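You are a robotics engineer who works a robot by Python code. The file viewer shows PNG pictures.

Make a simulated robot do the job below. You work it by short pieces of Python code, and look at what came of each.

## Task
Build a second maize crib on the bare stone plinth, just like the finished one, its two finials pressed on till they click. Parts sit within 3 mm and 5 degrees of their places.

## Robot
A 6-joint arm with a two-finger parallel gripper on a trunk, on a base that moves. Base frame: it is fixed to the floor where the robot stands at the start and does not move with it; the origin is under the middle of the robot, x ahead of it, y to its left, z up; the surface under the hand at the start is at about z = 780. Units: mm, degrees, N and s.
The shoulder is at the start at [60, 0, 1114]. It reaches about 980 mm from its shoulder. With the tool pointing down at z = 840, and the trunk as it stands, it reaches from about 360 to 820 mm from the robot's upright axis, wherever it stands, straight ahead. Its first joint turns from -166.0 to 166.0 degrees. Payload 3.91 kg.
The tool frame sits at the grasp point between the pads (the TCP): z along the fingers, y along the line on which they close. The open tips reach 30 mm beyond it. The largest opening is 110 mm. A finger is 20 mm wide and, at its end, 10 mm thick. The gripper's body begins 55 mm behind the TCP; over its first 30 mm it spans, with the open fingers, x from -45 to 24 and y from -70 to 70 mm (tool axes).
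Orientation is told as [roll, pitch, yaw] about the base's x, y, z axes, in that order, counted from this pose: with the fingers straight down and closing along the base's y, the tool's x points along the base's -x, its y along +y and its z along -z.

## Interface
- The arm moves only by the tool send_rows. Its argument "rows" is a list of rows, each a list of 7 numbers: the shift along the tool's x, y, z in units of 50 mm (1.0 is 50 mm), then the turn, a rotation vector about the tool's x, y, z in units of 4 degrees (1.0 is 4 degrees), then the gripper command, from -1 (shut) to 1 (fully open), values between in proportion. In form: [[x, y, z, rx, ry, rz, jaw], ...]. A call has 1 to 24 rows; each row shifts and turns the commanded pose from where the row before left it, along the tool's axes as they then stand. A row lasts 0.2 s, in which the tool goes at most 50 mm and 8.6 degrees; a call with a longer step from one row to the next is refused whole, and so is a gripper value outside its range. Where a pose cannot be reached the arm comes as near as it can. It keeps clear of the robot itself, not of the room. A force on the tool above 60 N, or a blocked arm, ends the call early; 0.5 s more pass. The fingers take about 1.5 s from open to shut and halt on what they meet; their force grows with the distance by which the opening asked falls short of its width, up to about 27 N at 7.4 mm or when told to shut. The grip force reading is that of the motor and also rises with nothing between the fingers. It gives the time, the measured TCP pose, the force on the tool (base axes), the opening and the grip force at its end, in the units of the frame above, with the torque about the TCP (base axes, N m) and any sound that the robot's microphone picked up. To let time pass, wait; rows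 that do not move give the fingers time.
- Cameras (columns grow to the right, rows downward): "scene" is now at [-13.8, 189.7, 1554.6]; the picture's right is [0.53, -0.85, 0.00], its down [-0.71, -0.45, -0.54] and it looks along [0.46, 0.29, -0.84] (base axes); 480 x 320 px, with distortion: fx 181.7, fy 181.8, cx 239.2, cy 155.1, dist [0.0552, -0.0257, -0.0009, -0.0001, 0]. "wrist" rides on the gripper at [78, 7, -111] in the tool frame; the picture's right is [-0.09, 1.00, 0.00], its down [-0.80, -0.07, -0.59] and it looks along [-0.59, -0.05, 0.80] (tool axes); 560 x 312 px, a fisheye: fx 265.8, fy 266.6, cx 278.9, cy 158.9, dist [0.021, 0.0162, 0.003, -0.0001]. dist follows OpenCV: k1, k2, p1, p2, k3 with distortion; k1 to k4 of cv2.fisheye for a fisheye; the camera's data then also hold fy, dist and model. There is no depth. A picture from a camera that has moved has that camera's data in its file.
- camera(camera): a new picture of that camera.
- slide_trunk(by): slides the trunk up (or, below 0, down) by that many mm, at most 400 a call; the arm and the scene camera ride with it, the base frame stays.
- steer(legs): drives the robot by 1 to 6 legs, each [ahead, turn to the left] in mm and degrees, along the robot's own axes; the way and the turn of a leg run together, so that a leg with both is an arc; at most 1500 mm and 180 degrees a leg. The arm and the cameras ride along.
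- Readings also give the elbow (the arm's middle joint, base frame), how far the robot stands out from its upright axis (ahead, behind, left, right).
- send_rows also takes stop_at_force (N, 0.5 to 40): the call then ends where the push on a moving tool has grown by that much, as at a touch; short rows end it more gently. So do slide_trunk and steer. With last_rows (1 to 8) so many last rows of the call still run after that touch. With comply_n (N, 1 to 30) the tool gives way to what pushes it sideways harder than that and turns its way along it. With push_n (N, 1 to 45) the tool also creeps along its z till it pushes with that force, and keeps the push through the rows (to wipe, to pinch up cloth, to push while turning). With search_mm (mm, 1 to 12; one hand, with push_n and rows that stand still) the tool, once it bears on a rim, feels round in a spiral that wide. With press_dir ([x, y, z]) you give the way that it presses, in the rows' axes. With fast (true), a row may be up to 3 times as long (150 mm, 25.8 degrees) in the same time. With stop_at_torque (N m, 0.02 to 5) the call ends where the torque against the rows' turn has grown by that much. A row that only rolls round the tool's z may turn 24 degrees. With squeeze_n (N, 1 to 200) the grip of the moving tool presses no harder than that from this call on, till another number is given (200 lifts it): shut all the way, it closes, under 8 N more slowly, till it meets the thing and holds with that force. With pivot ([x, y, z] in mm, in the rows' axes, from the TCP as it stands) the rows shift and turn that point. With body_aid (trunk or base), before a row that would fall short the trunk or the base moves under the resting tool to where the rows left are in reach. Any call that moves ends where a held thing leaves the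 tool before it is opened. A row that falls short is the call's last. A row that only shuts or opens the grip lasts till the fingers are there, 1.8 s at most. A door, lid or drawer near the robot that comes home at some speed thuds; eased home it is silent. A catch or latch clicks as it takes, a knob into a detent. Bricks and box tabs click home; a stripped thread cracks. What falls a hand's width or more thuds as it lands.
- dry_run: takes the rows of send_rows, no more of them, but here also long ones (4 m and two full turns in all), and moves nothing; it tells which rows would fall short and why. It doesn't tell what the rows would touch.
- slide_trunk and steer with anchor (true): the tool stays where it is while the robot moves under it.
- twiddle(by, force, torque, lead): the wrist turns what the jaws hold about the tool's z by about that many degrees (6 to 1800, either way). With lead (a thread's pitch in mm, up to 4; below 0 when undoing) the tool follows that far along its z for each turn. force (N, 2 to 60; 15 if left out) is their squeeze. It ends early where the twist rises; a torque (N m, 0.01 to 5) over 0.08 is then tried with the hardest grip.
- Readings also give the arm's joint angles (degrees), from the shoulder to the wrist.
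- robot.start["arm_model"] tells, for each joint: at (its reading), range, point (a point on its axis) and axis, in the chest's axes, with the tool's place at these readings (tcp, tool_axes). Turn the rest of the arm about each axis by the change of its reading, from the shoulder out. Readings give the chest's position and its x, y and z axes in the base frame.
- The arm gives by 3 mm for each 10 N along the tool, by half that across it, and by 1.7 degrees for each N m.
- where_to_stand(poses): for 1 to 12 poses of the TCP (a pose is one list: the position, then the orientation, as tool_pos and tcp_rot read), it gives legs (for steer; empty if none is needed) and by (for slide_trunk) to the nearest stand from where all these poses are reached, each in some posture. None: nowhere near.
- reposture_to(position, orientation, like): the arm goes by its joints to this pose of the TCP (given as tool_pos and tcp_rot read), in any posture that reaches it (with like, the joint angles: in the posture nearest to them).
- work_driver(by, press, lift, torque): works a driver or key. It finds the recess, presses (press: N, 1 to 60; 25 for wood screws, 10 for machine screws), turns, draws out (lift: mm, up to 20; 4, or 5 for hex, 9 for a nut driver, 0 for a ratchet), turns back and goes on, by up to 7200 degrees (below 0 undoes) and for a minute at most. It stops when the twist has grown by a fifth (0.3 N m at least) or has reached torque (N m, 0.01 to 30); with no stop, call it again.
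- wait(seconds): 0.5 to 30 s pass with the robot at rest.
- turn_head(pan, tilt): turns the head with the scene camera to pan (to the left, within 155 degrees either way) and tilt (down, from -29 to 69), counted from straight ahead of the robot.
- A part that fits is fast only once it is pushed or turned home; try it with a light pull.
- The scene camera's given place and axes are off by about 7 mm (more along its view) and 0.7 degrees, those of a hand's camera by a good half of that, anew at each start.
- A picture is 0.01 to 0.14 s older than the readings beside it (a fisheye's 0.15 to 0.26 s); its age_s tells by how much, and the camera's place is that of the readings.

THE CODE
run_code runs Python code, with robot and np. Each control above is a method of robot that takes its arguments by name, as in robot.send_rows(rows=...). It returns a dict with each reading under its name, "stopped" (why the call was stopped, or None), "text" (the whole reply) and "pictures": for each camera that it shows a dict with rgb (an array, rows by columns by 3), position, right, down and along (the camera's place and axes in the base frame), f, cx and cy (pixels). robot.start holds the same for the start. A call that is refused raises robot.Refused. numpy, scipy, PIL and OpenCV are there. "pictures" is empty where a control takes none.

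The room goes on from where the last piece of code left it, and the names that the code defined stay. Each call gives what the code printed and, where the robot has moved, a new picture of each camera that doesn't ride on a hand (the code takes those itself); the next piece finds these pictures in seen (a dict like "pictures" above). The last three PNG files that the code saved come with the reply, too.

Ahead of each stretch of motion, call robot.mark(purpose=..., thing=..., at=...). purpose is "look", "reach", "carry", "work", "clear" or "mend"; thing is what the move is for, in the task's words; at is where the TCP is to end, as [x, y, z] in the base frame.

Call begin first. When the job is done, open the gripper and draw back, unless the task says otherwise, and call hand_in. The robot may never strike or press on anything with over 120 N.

Request:
begin()

```text
The code runs in /workdir/runs/start0.
time_s: 0.0
tool_pos: [494.9, 58.1, 1126.9]
tcp_rot: [0.0, 0.0, 0.0]
force: [0.2, -0.6, 0.3]
moment: [0.02, -0.03, 0.01]
gripper_width: 109.8
grip_force: 0.0
joint angles: [-7.7, 10.1, 0.0, 112.6, 0.0, 57.2, 7.7]
elbow: [167.9, 15.2, 1501.3]
trunk travel left (down, up): [-539.0, 71.0]
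robot x, y, heading: [3.3, -0.0, 0.0]
stands out: [544.0, 260.0, 276.0, 263.0]
chest position: [0.8, 0.2, 1114.3]
chest axes: [[1.0, 0.0, -0.0001], [0.0, 1.0, 0.0], [0.0001, 0.0, 1.0]]
head pan, tilt: [32.3, 57.3]
at 0 s; pictures: scene
```

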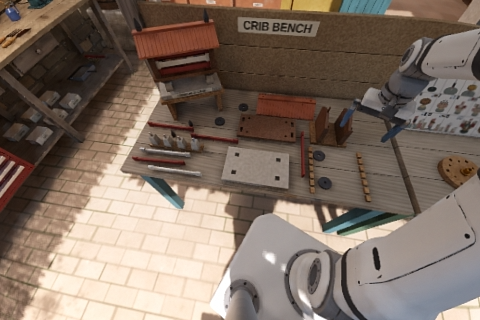

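```python
import numpy as np, cv2
from PIL import Image
print(robot.start.keys())
print(robot.start['arm_model'])
p=robot.start['pictures']['scene']
print({k:v for k,v in p.items() if k!='rgb'})
im=Image.fromarray(p['rgb']); im.resize((1440,960),Image.LANCZOS).save('s0.png')
r=robot.camera(camera='wrist')
w=r['pictures']['wrist']
print({k:v for k,v in w.items() if k!='rgb'})
Image.fromarray(w['rgb']).resize((1680,936),Image.LANCZOS).save('w0.png')
print(r['text'])
```

```text
dict_keys(['stopped', 'text', 'time_s', 'tool_pos', 'tcp_rot', 'force', 'moment', 'gripper_width', 'grip_force', 'joint angles', 'elbow', 'trunk travel left (down, up)', 'robot x, y, heading', 'stands out', 'chest position', 'chest axes', 'head pan, tilt', 'pictures', 'arm_model'])
{'at': [-7.68, 10.14, 0.0, 112.65, 0.0, 57.21, 7.68], 'range': [[-164.0, 164.0], [-84.0, 118.0], [0.0, 0.0], [2.0, 147.0], [-164.0, 164.0], [-115.0, 115.0], [-172.0, 172.0]], 'point': [[59.9, 0.0, -159.8], [59.9, 0.0, 0.2], [80.8, 2.8, 118.3], [166.5, 14.3, 387.3], [285.4, 30.4, 354.9], [495.1, 58.6, 218.7], [495.1, 58.6, 148.7]], 'axis': [[0.0001, 0.0, -1.0], [-0.1336, 0.991, 0.0], [0.0, 0.0, 0.0], [-0.1336, 0.991, 0.0], [0.8332, 0.1124, -0.5414], [-0.1336, 0.991, 0.0], [0.0002, 0.0, -1.0]], 'slides': [False, False, False, False, False, False, False], 'tcp': [495.1, 58.6, 13.7], 'tool_axes': [[-1.0, 0.0, -0.0002], [0.0, 1.0, 0.0], [0.0002, 0.0, -1.0]]}
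{'position': array([ -13.8,  189.7, 1554.6]), 'right': array([ 0.5344, -0.8452,  0.    ]), 'down': array([-0.7117, -0.45  , -0.5394]), 'along': array([ 0.4559,  0.2883, -0.842 ]), 'f': 181.7, 'cx': 239.2, 'cy': 155.1, 'fy': 181.8, 'dist': array([ 0.0552, -0.0257, -0.0009, -0.0001,  0.    ]), 'model': 'radial', 'age_s': 0.024}
{'position': array([ 415.9,   67.9, 1239.4]), 'right': array([8.760e-02, 9.961e-01, 4.000e-04]), 'down': array([ 0.8008, -0.0707,  0.5948]), 'along': array([ 0.5925, -0.0518, -0.8039]), 'f': 265.8, 'cx': 278.9, 'cy': 158.9, 'fy': 266.6, 'dist': array([ 0.021 ,  0.0162,  0.003 , -0.0001]), 'model': 'fisheye', 'age_s': 0.235}
taken
at 0 s; pictures: s0.png, w0.png
```

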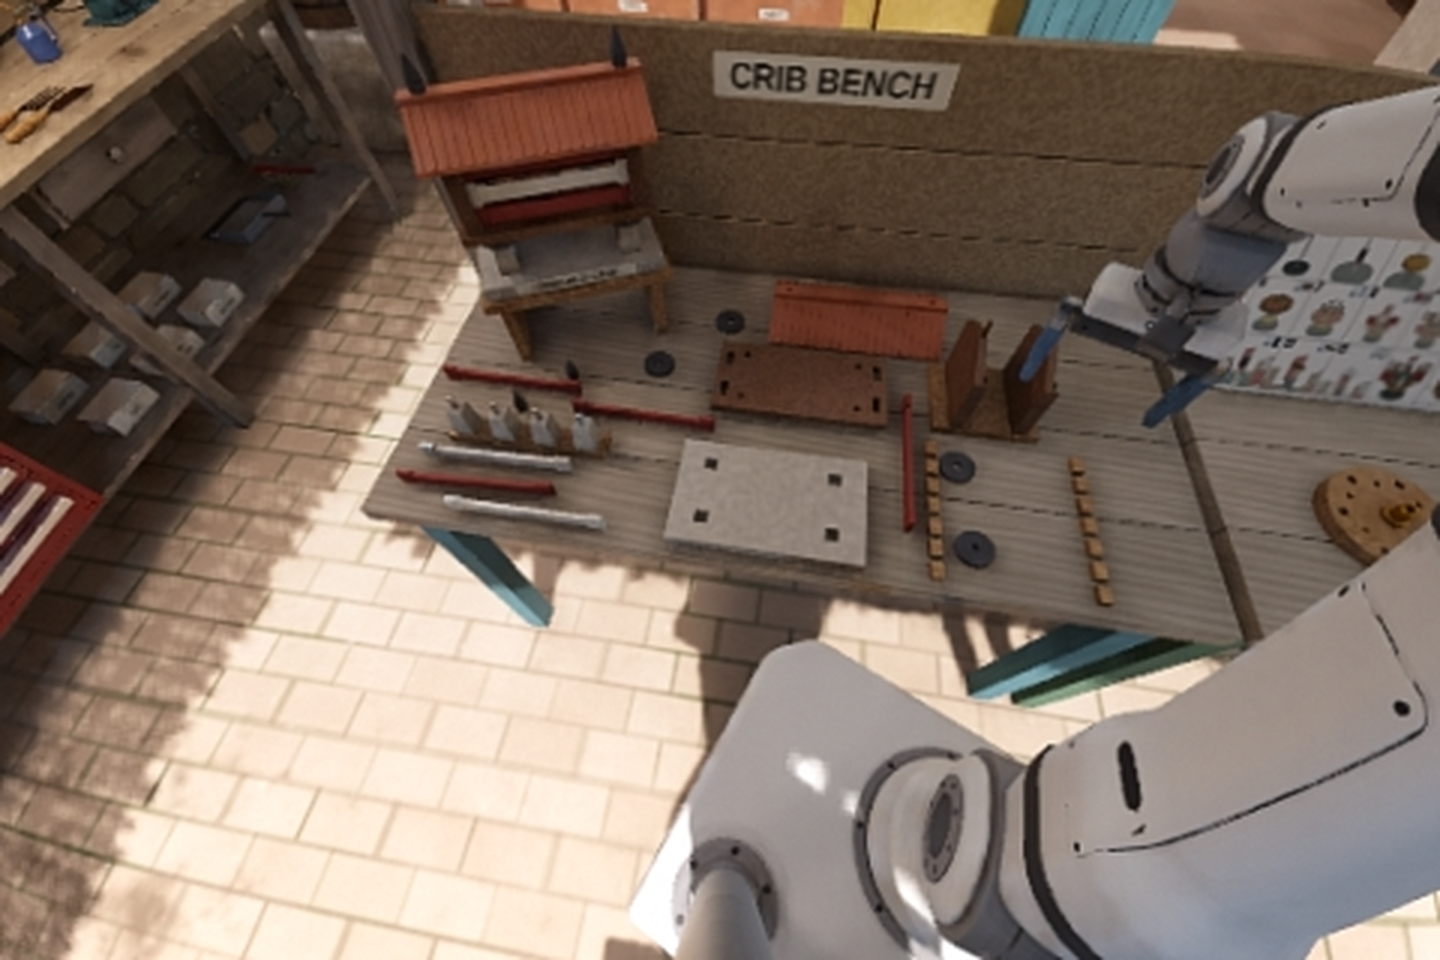

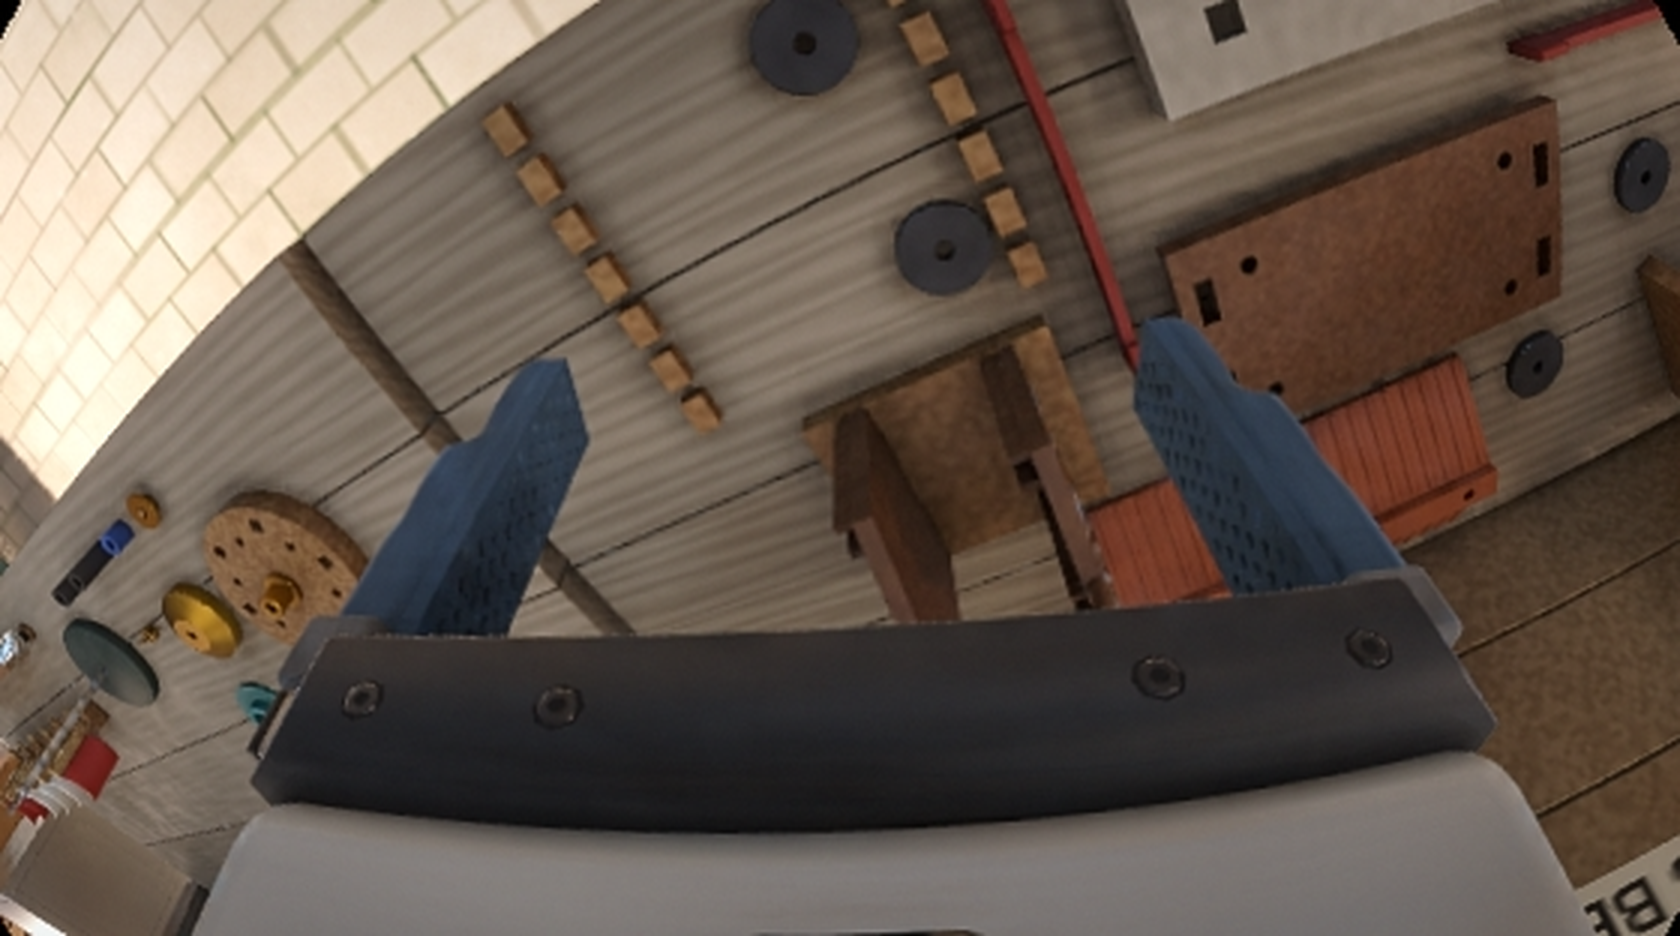

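```python
from scipy.spatial.transform import Rotation as Rot
import pickle
def camR(c): return np.array([c['right'],c['down'],c['along']])
def proj(c,P):
    P=np.asarray(P,float); sh=P.shape[:-1]
    Q=(P.reshape(-1,3)-c['position'])@camR(c).T
    d=c['dist']
    if c['model']=='fisheye':
        r=np.hypot(Q[:,0],Q[:,1]); th=np.arctan2(r,Q[:,2])
        td=th*(1+d[0]*th**2+d[1]*th**4+d[2]*th**6+d[3]*th**8)
        x=Q[:,0]/np.maximum(r,1e-9)*td; y=Q[:,1]/np.maximum(r,1e-9)*td
    else:
        z=np.maximum(Q[:,2],1e-3)
        a=Q[:,0]/z;b=Q[:,1]/z;r2=a*a+b*b
        r2c=np.minimum(r2,3.2)
        k=1+d[0]*r2c+d[1]*r2c**2+d[4]*r2c**3
        x=a*k+2*d[2]*a*b+d[3]*(r2+2*a*a); y=b*k+d[2]*(r2+2*b*b)+2*d[3]*a*b
    return np.stack([c['f']*x+c['cx'],c['fy']*y+c['cy']],-1).reshape(sh+(2,))
def ray(c,uv):
    uv=np.asarray(uv,float); sh=uv.shape[:-1]; uv=uv.reshape(-1,2)
    x=(uv[:,0]-c['cx'])/c['f']; y=(uv[:,1]-c['cy'])/c['fy']; d=c['dist']
    if c['model']=='fisheye':
        td=np.hypot(x,y); th=td.copy()
        for _ in range(20):
            th=td/(1+d[0]*th**2+d[1]*th**4+d[2]*th**6+d[3]*th**8)
        s=np.sin(th)/np.maximum(td,1e-9)
        D=np.stack([x*s,y*s,np.cos(th)],-1)
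    else:
        a=x.copy();b=y.copy()
        for _ in range(30):
            r2=a*a+b*b;k=1+d[0]*r2+d[1]*r2**2+d[4]*r2**3
            a=(x-2*d[2]*a*b-d[3]*(r2+2*a*a))/k; b=(y-d[2]*(r2+2*b*b)-2*d[3]*a*b)/k
        D=np.stack([a,b,np.ones_like(a)],-1); D/=np.linalg.norm(D,axis=1,keepdims=True)
    return (D@camR(c)).reshape(sh+(3,))
def onz(c,uv,z):
    D=ray(c,uv); t=(z-c['position'][2])/D[...,2]
    return c['position']+D*t[...,None]
def tri(obs):
    A=np.zeros((3,3));b=np.zeros(3)
    for c,uv in obs:
        d=ray(c,uv); M=np.eye(3)-np.outer(d,d); A+=M; b+=M@c['position']
    P=np.linalg.solve(A,b)
    return P,[np.round(proj(c,P)-np.array(uv),2) for c,uv in obs]
def ortho(c,z,x0,x1,y0,y1,s=1.0,ang=0,org=(0,0),grid=50):
    # picture up = +x (of the turned frame), left = +y
    xs=np.arange(x1,x0,-1/s); ys=np.arange(y1,y0,-1/s)
    X,Y=np.meshgrid(xs,ys,indexing='ij')
    ca,sa=np.cos(np.radians(ang)),np.sin(np.radians(ang))
    P=np.stack([org[0]+ca*X-sa*Y,org[1]+sa*X+ca*Y,np.full_like(X,z)],-1)
    uv=proj(c,P).astype(np.float32)
    im=cv2.remap(c['rgb'],uv[...,0],uv[...,1],cv2.INTER_CUBIC)
    im=np.ascontiguousarray(im)
    if grid:
        for x in np.arange(np.ceil(x0/grid)*grid,x1,grid):
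            r=int(round((x1-x)*s)); cv2.line(im,(0,r),(12,r),(0,255,255),1); cv2.putText(im,str(int(x)),(14,r+4),0,0.4,(0,255,255),1)
            for y in np.arange(np.ceil(y0/grid)*grid,y1,grid):
                cc=int(round((y1-y)*s)); cv2.drawMarker(im,(cc,r),(0,255,255),0,5,1)
        for y in np.arange(np.ceil(y0/grid)*grid,y1,grid):
            cc=int(round((y1-y)*s)); cv2.putText(im,str(int(y)),(cc-12,12),0,0.4,(0,255,255),1)
    return im
def save(im,n): Image.fromarray(im).save(n)
def crop(c,u0,v0,u1,v1,s,n=None,gam=1.0,tick=10):
    a=c['rgb'][v0:v1,u0:u1]
    im=cv2.resize(a,None,fx=s,fy=s,interpolation=cv2.INTER_CUBIC)
    if gam!=1: im=(255*(im/255.)**gam).astype(np.uint8)
    im=np.ascontiguousarray(im)
    if tick:
        for u in range(int(np.ceil(u0/tick)*tick),u1,tick):
            x=int((u-u0+.5)*s); cv2.line(im,(x,0),(x,6),(0,255,255),1); cv2.putText(im,str(u),(x-10,17),0,0.38,(0,255,255),1)
        for v in range(int(np.ceil(v0/tick)*tick),v1,tick):
            y=int((v-v0+.5)*s); cv2.line(im,(0,y),(6,y),(0,255,255),1); cv2.putText(im,str(v),(8,y+4),0,0.38,(0,255,255),1)
    if n: save(im,n)
    return im
def avgcam(name,n=6):
    ps=[robot.camera(camera=name)['pictures'][name] for _ in range(n)]
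    c=dict(ps[-1]); c['rgb']=np.mean([p['rgb'].astype(float) for p in ps],0).round().astype(np.uint8)
    return c
S0=avgcam('scene',6); W0=avgcam('wrist',4)
print(np.abs(S0['rgb'].astype(int)-p['rgb']).mean())
save(ortho(S0,780,100,1000,-300,1100,1.0),'o.png')
crop(S0,120,0,250,130,9,'c1.png',0.8)
crop(S0,115,105,255,185,11,'c2.png',0.8)
```

```text
0.6121657986111111
at 0 s; pictures: o.png, c1.png, c2.png
```

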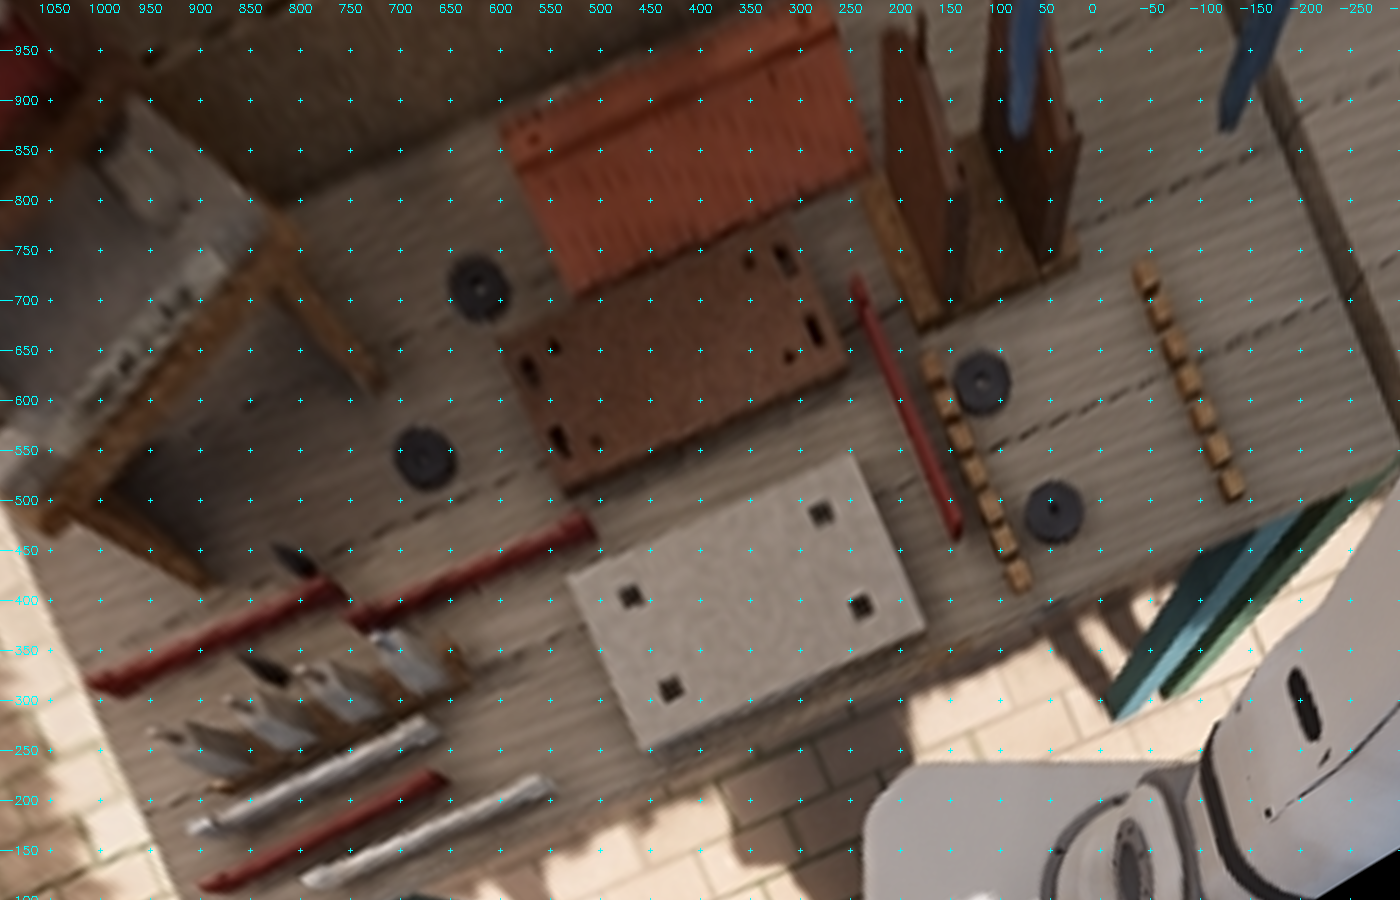

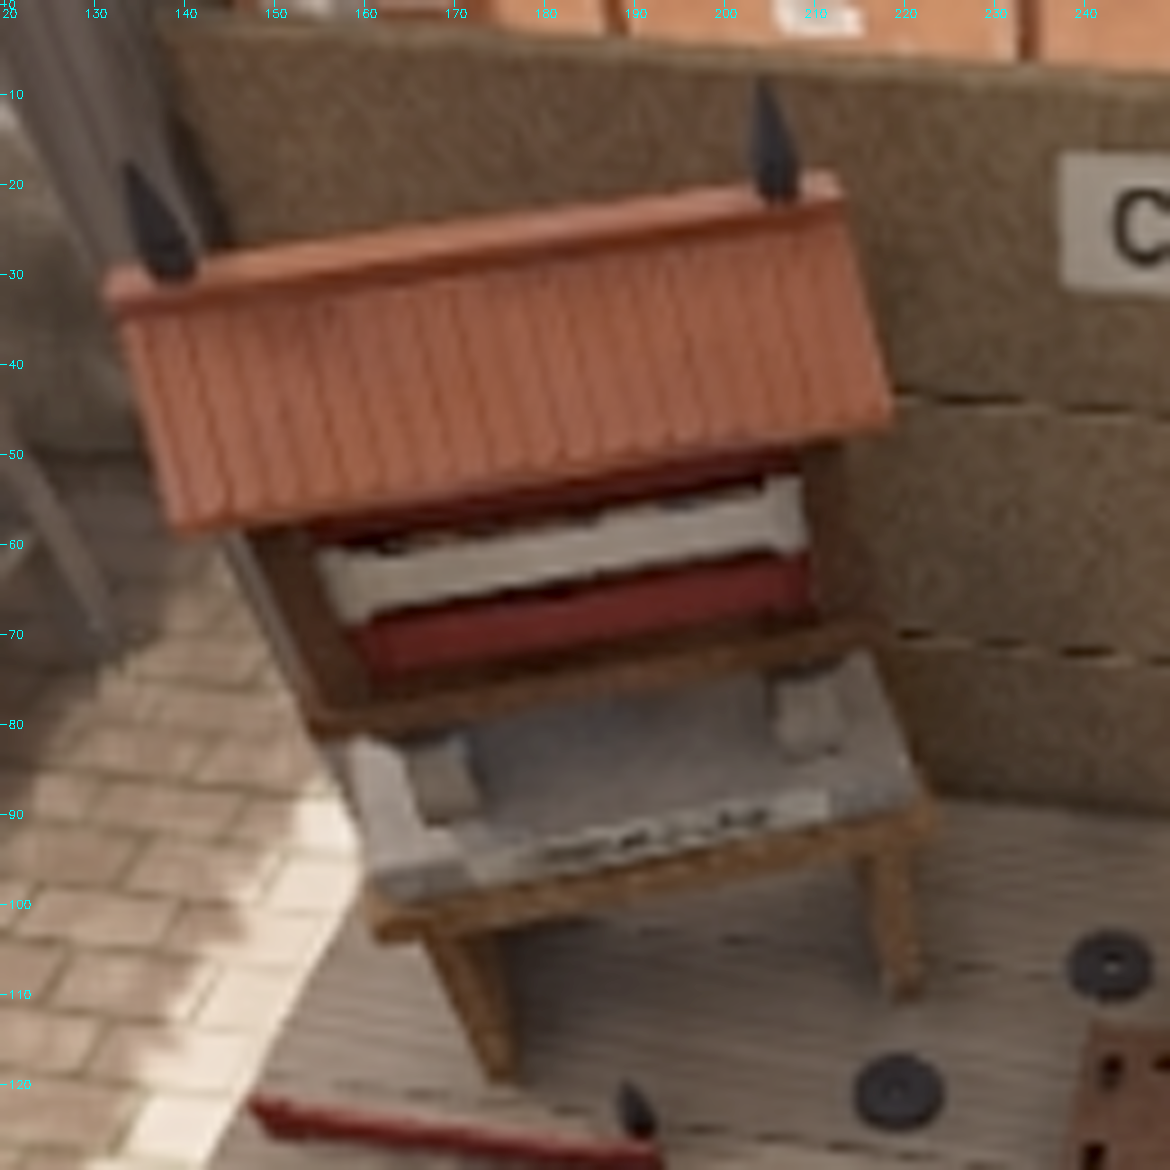

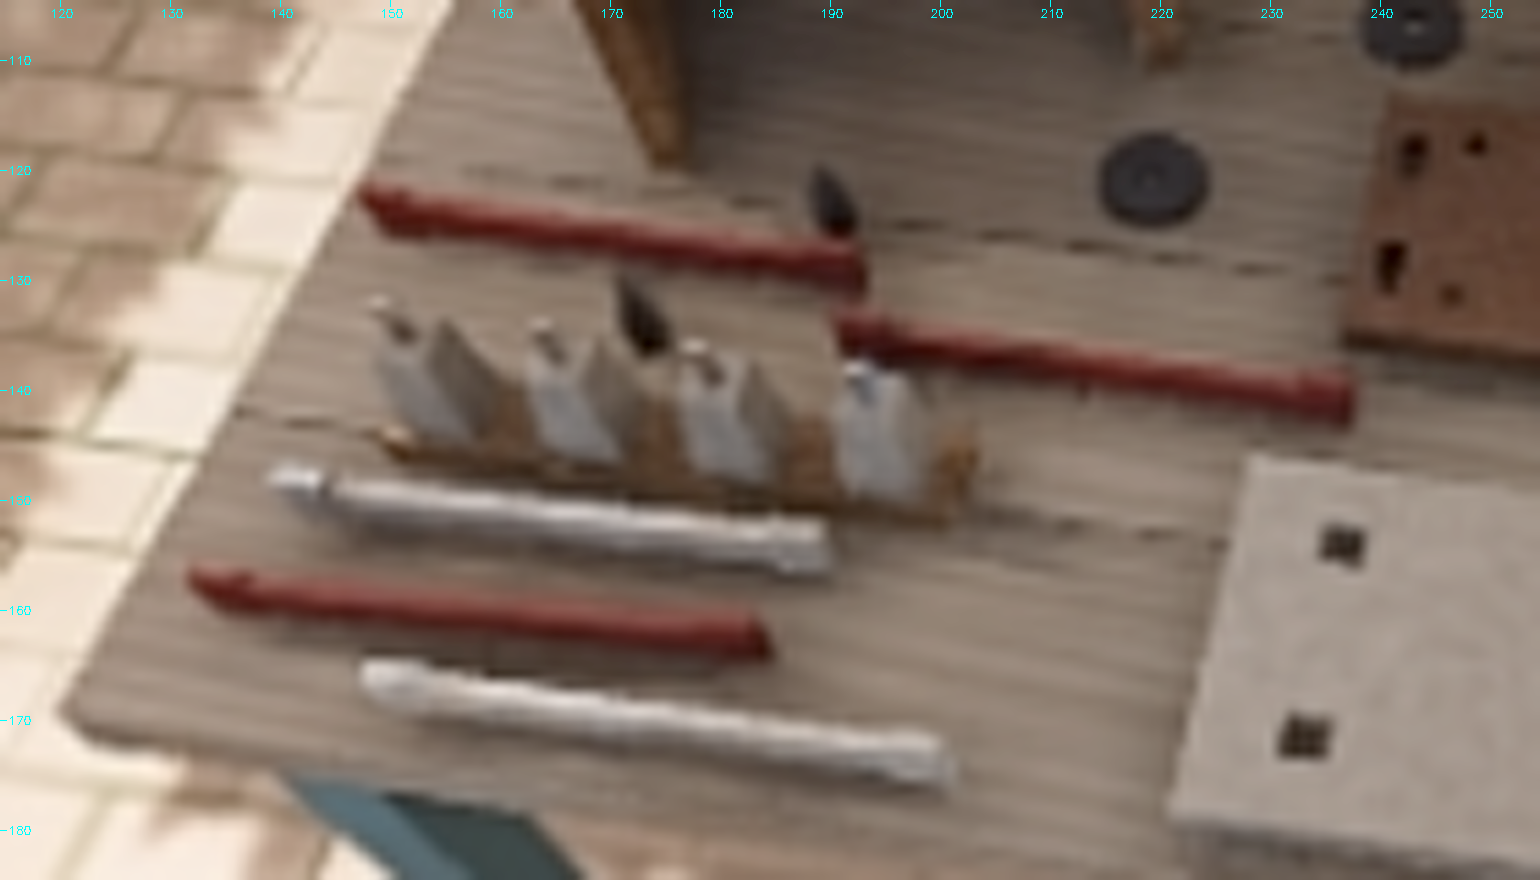

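```python
crop(S0,230,85,380,210,9,'c1.png',0.8)
crop(W0,250,0,560,210,5,'c2.png',0.7,tick=20)
save(ortho(W0,780,200,1000,-300,800,1.3),'o.png')
```

```text
at 0 s; pictures: c1.png, c2.png, o.png
```

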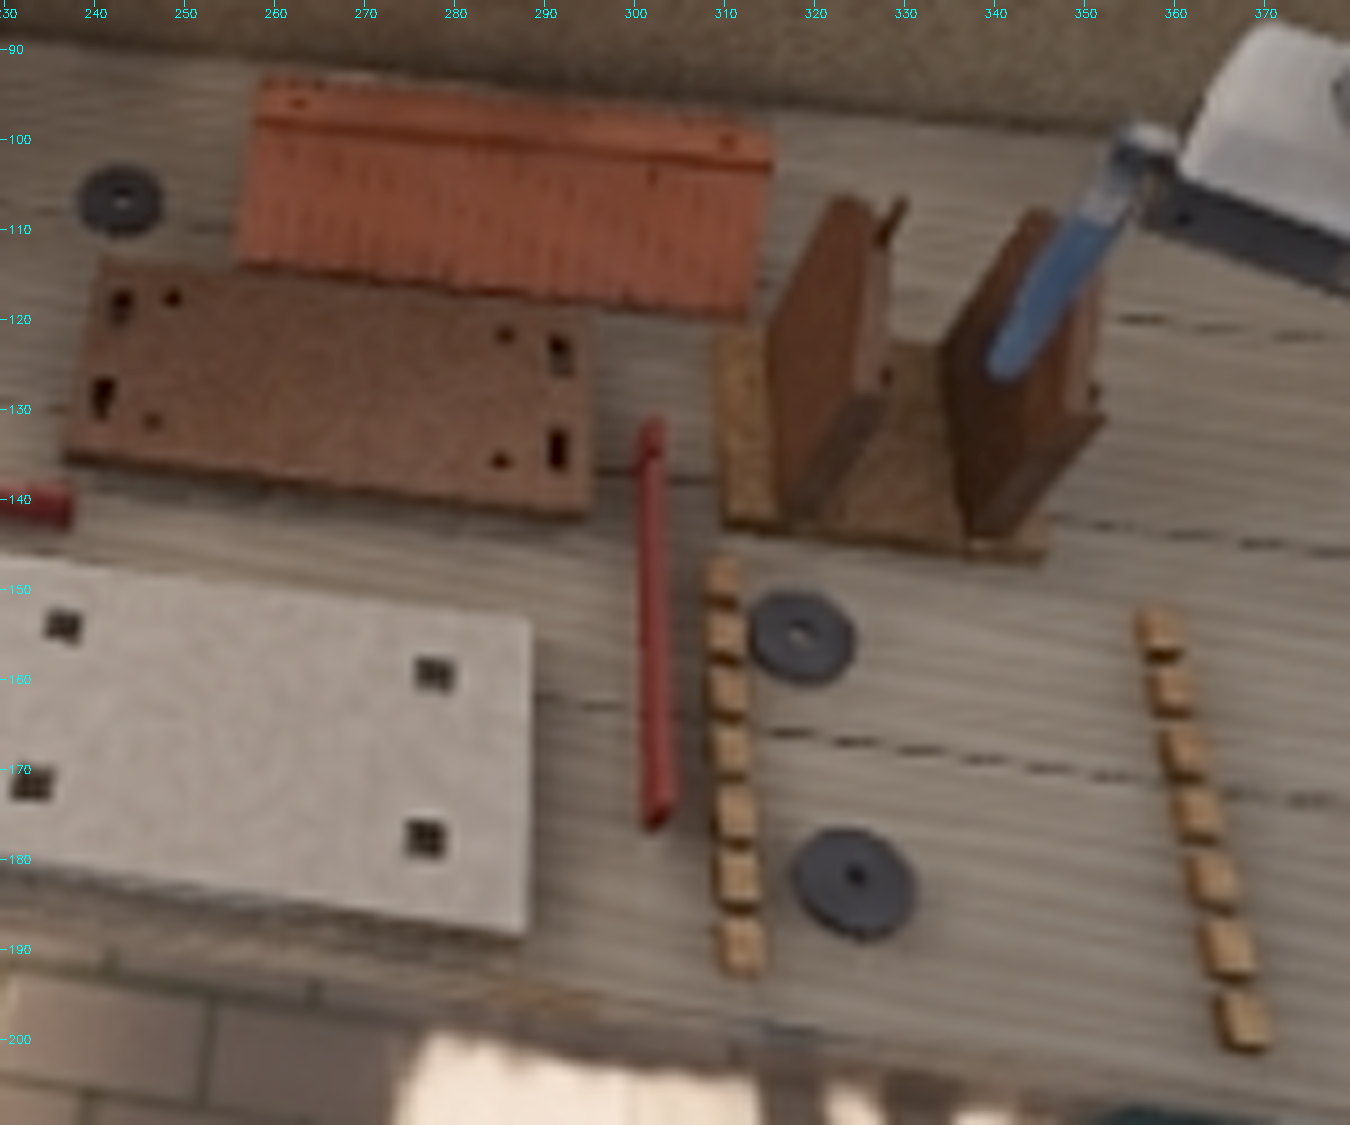

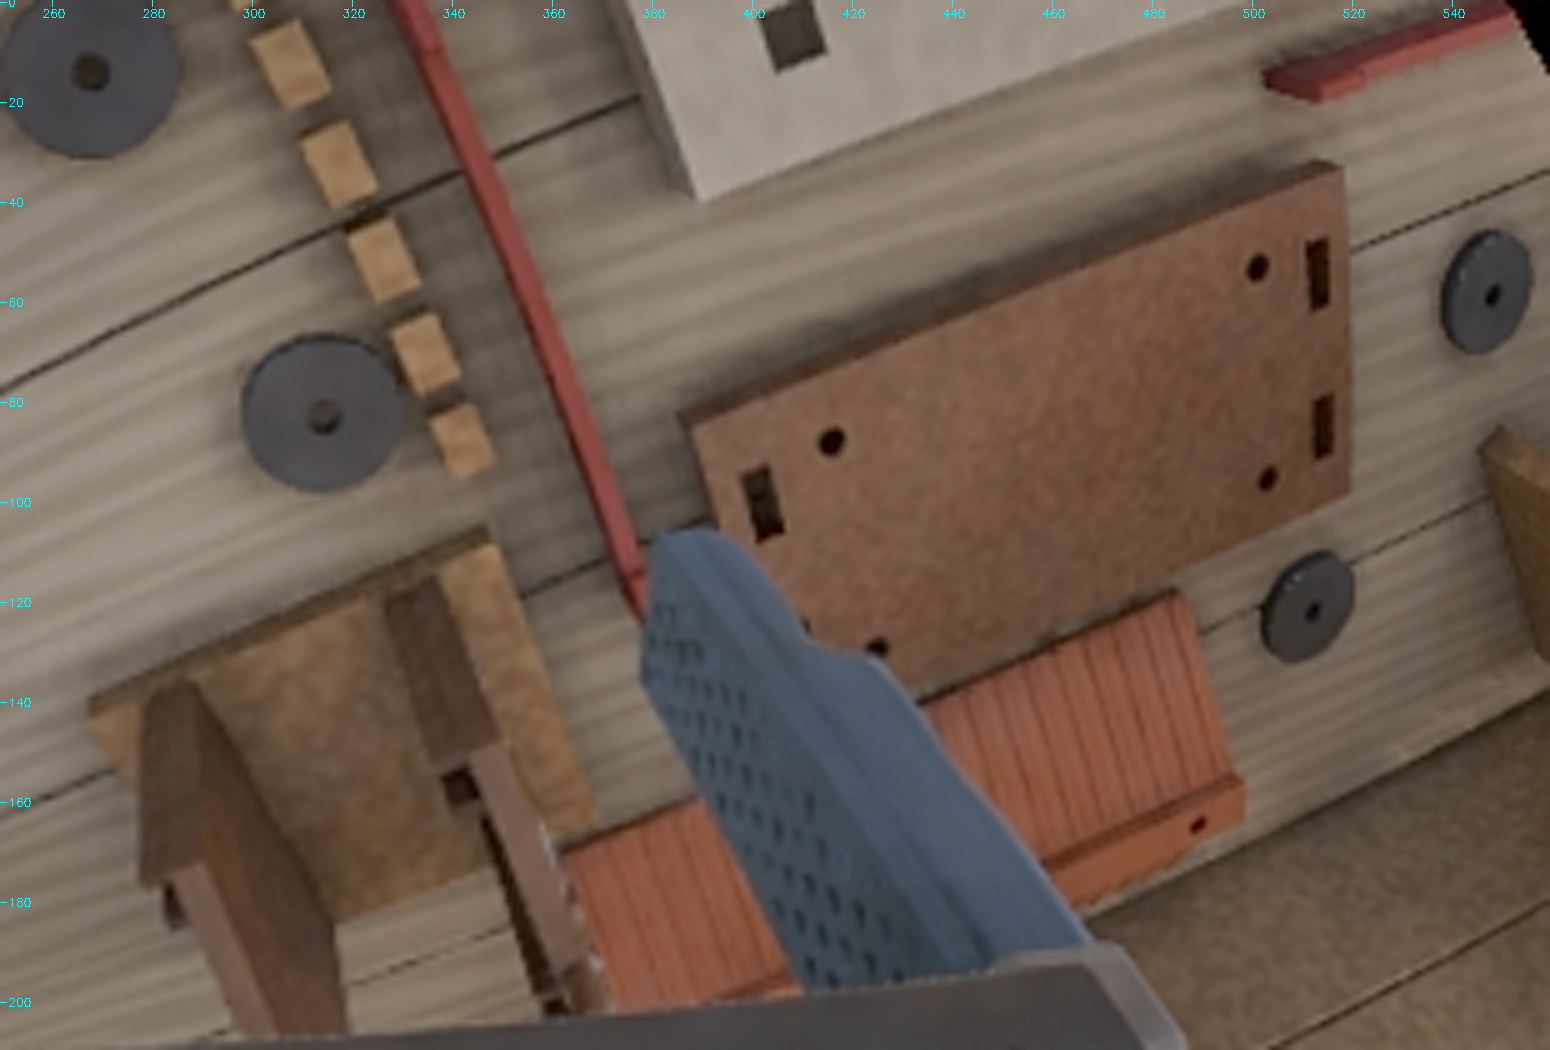

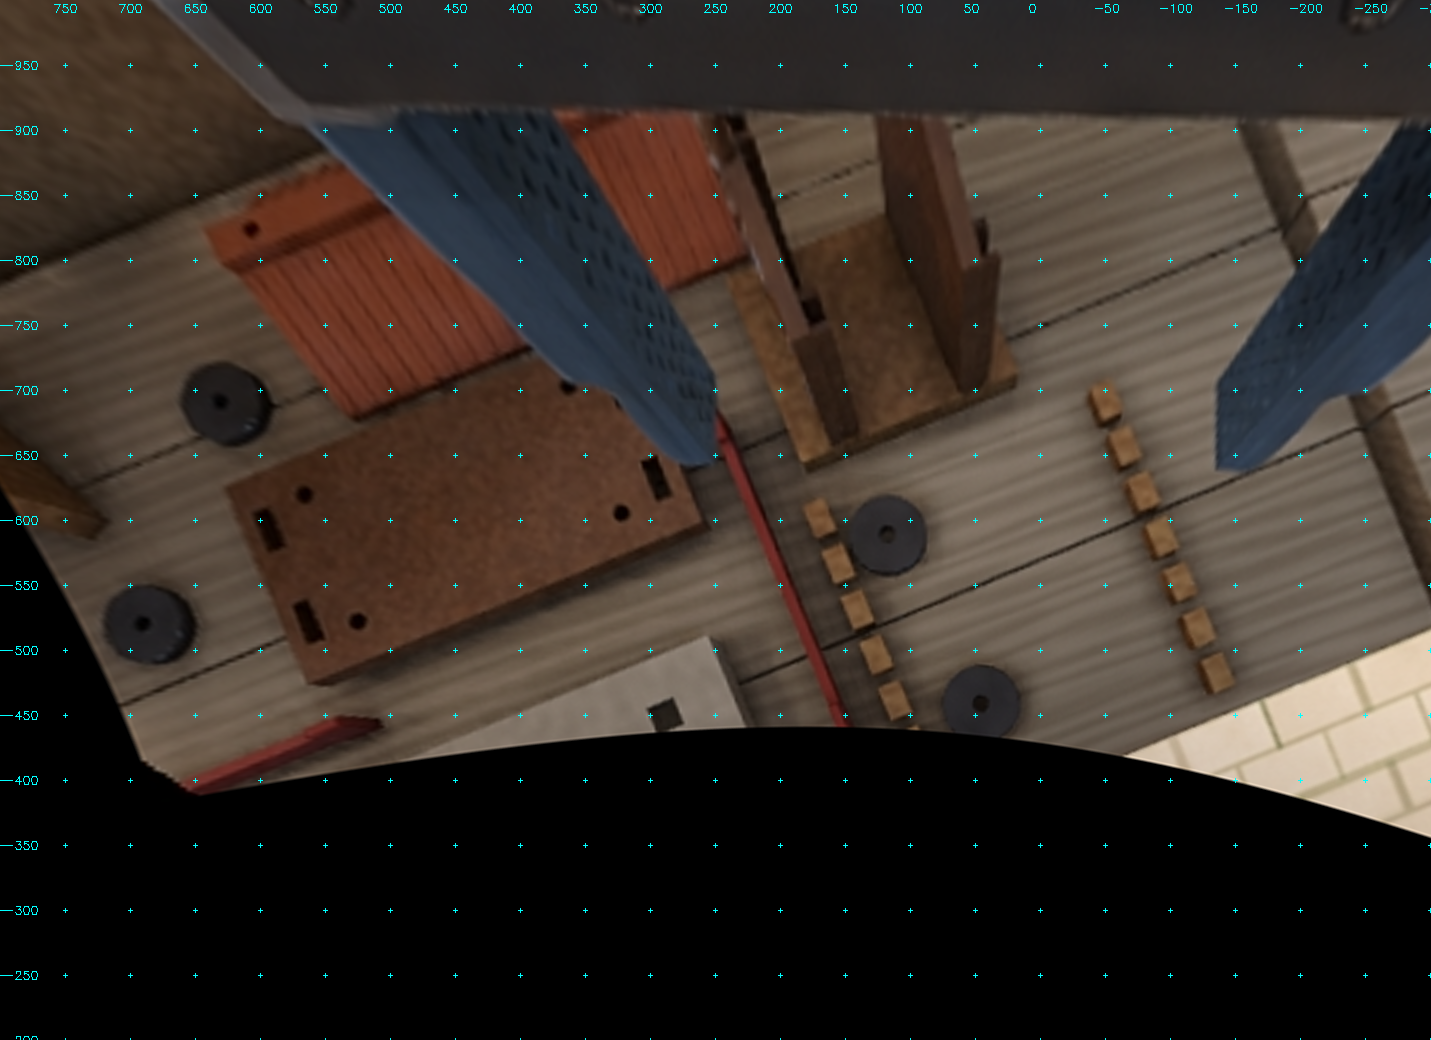

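```python
crop(W0,375,15,545,150,9,'c1.png',0.6)
crop(W0,260,95,390,210,10,'c2.png',0.55)
def darkc(c,uv,r=3):
    g=c['rgb'].astype(float).mean(2); u,v=int(round(uv[0])),int(round(uv[1]))
    a=g[v-r:v+r+1,u-r:u+r+1]; bg=np.median(np.r_[a[0],a[-1],a[:,0],a[:,-1]])
    w=np.clip(bg-a-0.12*(bg-a.min()),0,None); yy,xx=np.mgrid[v-r:v+r+1,u-r:u+r+1]
    return np.array([(w*xx).sum()/w.sum(),(w*yy).sum()/w.sum()])
pairs={'fl_hole_nr':((285,135.7),(415.7,87.7)),'fl_hole_nl':((246.4,131.3),(501,53)),'fl_hole_fl':((248.7,117.6),(503,95.2)),'fl_hole_fr':((285.6,121.6),(425,129)),
'pl_fr':((277.7,159.3),(408.5,7))}
for k,(a,b) in pairs.items():
    a=darkc(S0,a,2 if 'fl_' in k[:3] else 3); 
    if k.startswith('fl_'): b=darkc(W0,b,4)
    print(k,tri([(S0,a),(W0,b)]))
for k,(a,b) in {'disc1':((318.7,155),(314,82.6)),'disc2':((324.6,182),(267.5,14)),'disc3':((243,106.7),(512,121.5)),'disc4':((219.5,120.5),(548,58.5)),'plc':((288.3,153.3),(389.5,40)),'rack':((310,142),(347.5,108)),'rack2':((345.5,146),(267,142)),'roofhole':((262.7,96),(489,164.3))}.items():
    print(k,tri([(S0,a),(W0,b)]))
```

```text
fl_hole_nr (array([587.43243586, 297.18282339, 837.38869392]), [array([0.33, 1.41]), array([2.92, 2.91])])
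fl_hole_nl (array([513.78652054, 478.38315949, 832.97776041]), [array([0.13, 1.04]), array([1.83, 2.16])])
fl_hole_fl (array([602.79992226, 518.50449727, 830.47053832]), [array([0.04, 1.17]), array([1.66, 2.46])])
fl_hole_fr (array([674.57700747, 334.93648137, 835.87820567]), [array([0.1 , 1.49]), array([2.34, 3.2 ])])
pl_fr (array([448.91147049, 268.6558602 , 832.83152684]), [array([0.44, 0.95]), array([2.61, 1.7 ])])
disc1 (array([570.99150526, 117.29595854, 834.42275839]), [array([0.95, 1.11]), array([3.77, 1.49])])
disc2 (array([454.65568151,  52.26916802, 834.31961632]), [array([0.91, 0.62]), array([2.88, 0.26])])
disc3 (array([678.92042646, 601.68433127, 808.41242024]), [array([-0.03,  1.  ]), array([1.16, 2.04])])
disc4 (array([516.12771973, 652.22606162, 812.44236027]), [array([0.07, 0.86]), array([1.25, 1.7 ])])
plc (array([504.0372123 , 240.57758581, 833.50057669]), [array([0.59, 1.26]), array([3.44, 2.29])])
rack (array([627.78309422, 177.69566426, 824.16989095]), [array([0.72, 1.48]), array([3.76, 2.58])])
rack2 (array([653.22578701,  34.7152897 , 871.16637272]), [array([1.47, 1.01]), array([4.38, 0.73])])
roofhole (array([764.51828651, 525.03565276, 856.12918825]), [array([-0.19,  1.33]), array([1.21, 2.84])])
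at 0 s; pictures: c1.png, c2.png
```

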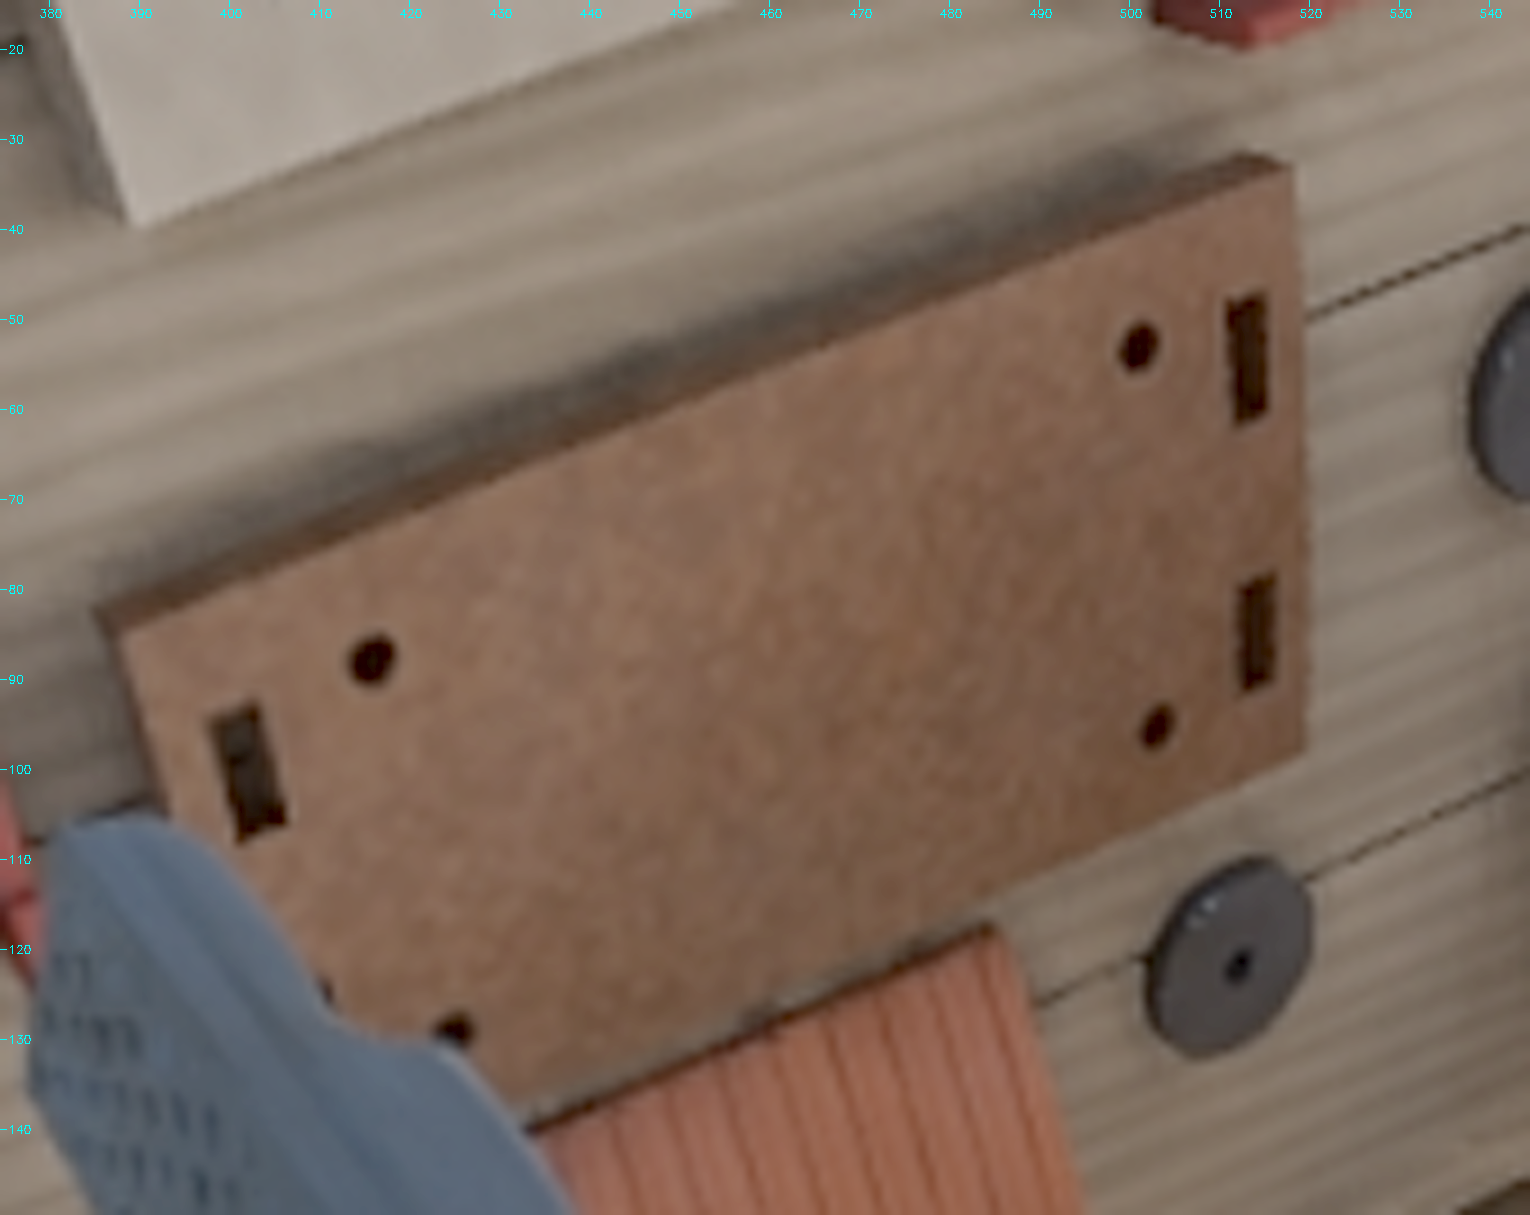

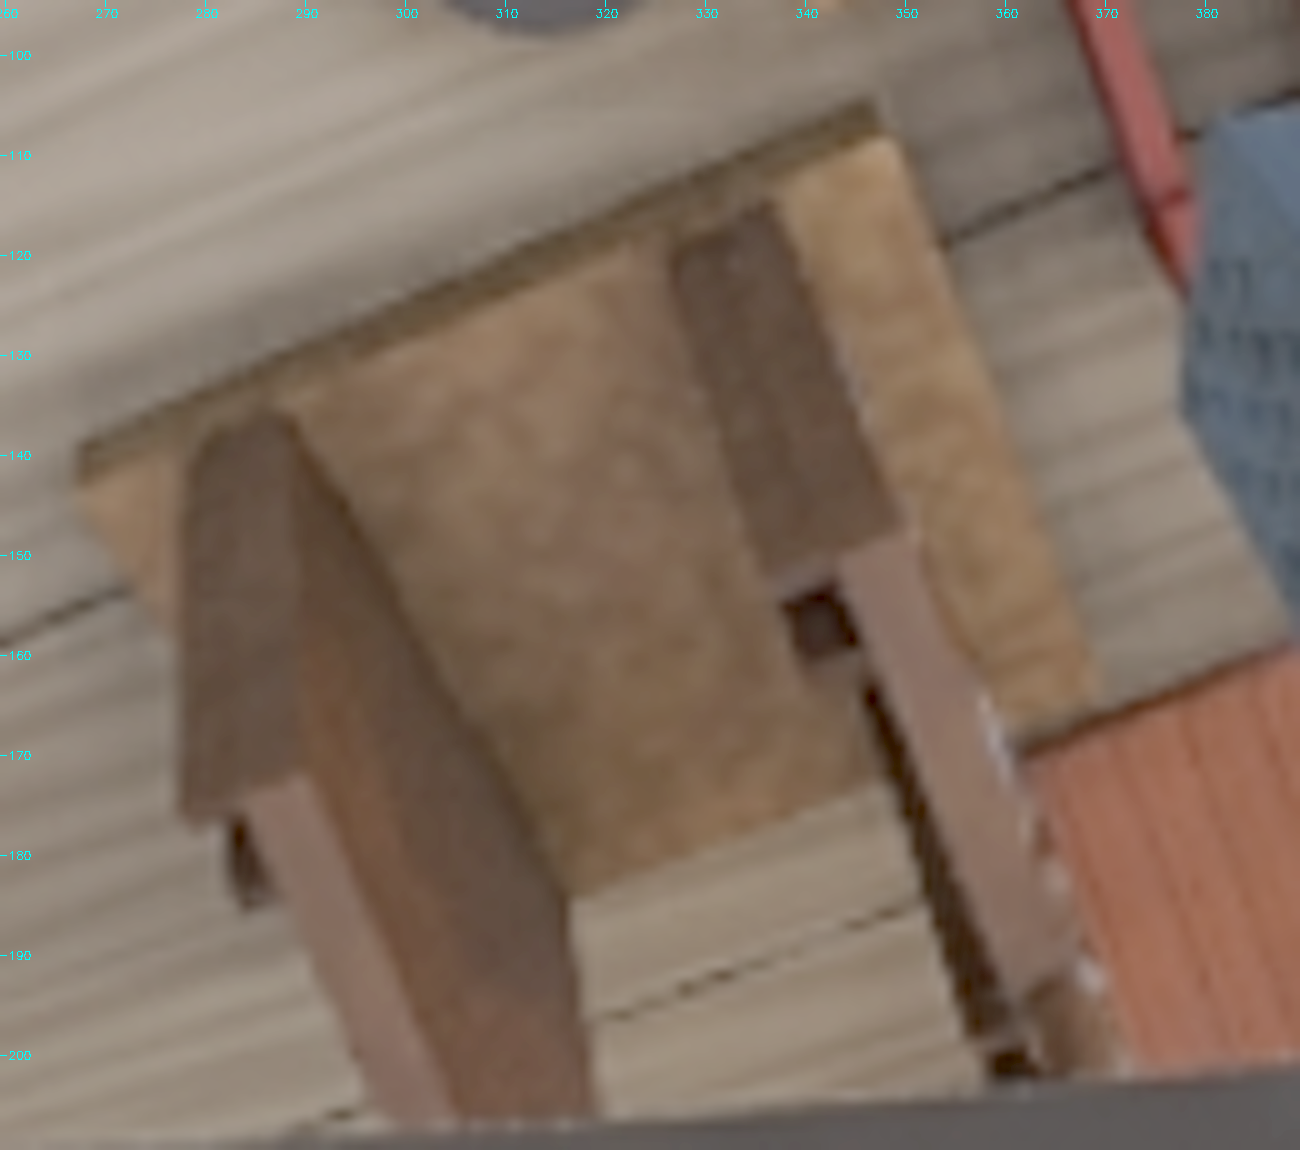

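```python
from scipy.optimize import least_squares
def corr(c,x):
    # x: shift (mm) and turn (deg) in the camera's own axes
    R=camR(c); d=dict(c); d['position']=c['position']+R.T@x[:3]
    R2=(R.T@Rot.from_rotvec(np.radians(x[3:6])).as_matrix()).T
    d['right'],d['down'],d['along']=R2; return d
obs0=[]
for k,(a,b) in pairs.items():
    a=darkc(S0,a,2 if 'fl_' in k[:3] else 3)
    if k.startswith('fl_'): b=darkc(W0,b,4)
    obs0.append((k,a,b))
for k,(a,b) in {'disc1':((318.7,155),(314,82.6)),'disc2':((324.6,182.2),(267.5,14)),'disc3':((243,106.7),(512,121.5)),'disc4':((219.5,120.5),(548,58.5)),'plc':((288.3,153.3),(389.5,40)),'roofhole':((262.7,96),(489,164.3))}.items(): obs0.append((k,np.array(a),np.array(b)))
def res(x):
    s=corr(S0,x[:6]); w=corr(W0,x[6:12]); r=[x[:3]/[4,4,6],x[3:6]/0.5,x[6:9]/2.5,x[9:12]/0.27]
    P=x[14:].reshape(-1,3)
    for (k,a,b),p_ in zip(obs0,P):
        r+= [(proj(s,p_)-a)/0.3,(proj(w,p_)-b)/0.4]
        if k.startswith('disc'): r.append([(p_[2]-x[12])/0.5])
        if k.startswith('fl_'): r.append([(p_[2]-x[13])/0.5])
    r.append([(x[12]-790)/6])
    return np.concatenate(r)
x0=np.r_[np.zeros(12),790,795,np.concatenate([onz(W0,b,795) for k,a,b in obs0])]
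f=least_squares(res,x0); print(np.round(f.x[:14],2),f.cost)
for (k,a,b),p_ in zip(obs0,f.x[14:].reshape(-1,3)): print(k,np.round(p_,1))
XS=f.x[:6].copy(); XW=f.x[6:12].copy()
s=corr(S0,XS)
print('legs',onz(s,[(181,208),(326,230),(339,234)],0))
H=onz(s,[darkc(S0,q,3) for q in [(236.5,154),(233,171.7),(276.7,177.7),(277.7,159.3)]],805); print(H)
d=(H[0]+H[1]-H[2]-H[3]); print(np.degrees(np.arctan2(-d[0],d[1])),np.linalg.norm(d)/2)
save(ortho(s,782,300,1000,-400,850,1.2,ang=23.6),'o.png')
```

```text
[-5.5000e-01  2.4200e+00 -5.3200e+00 -6.5000e-01 -2.2000e-01  6.5000e-01
  6.1000e-01  3.0000e-02  1.9100e+00 -1.6000e-01 -1.4000e-01 -1.7000e-01
  7.9720e+02  8.1893e+02] 5.98108256630826
fl_hole_nr [590.8 298.6 818.9]
fl_hole_nl [514.4 482.1 818.9]
fl_hole_fl [603.1 520.  818.9]
fl_hole_fr [678.5 336.4 819. ]
pl_fr [449.8 271.4 812.3]
disc1 [583.9 114.2 797.2]
disc2 [459.5  45.3 797.2]
disc3 [679.6 603.4 797.2]
disc4 [517.2 659.7 797.3]
plc [507.  242.  810.6]
roofhole [762.3 522.7 848.2]
legs [[  90.237807    855.87201947    0.        ]
 [ 566.57561272 -239.22425294    0.        ]
 [ 591.41485674 -332.28633248    0.        ]]
[[375.79316379 455.55854055 805.        ]
 [286.16209777 418.37754389 805.        ]
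 [363.85754553 233.50540611 805.        ]
 [453.38298264 271.15504853 805.        ]]
22.80739487531587 200.2985301936843
at 0 s; pictures: o.png
```

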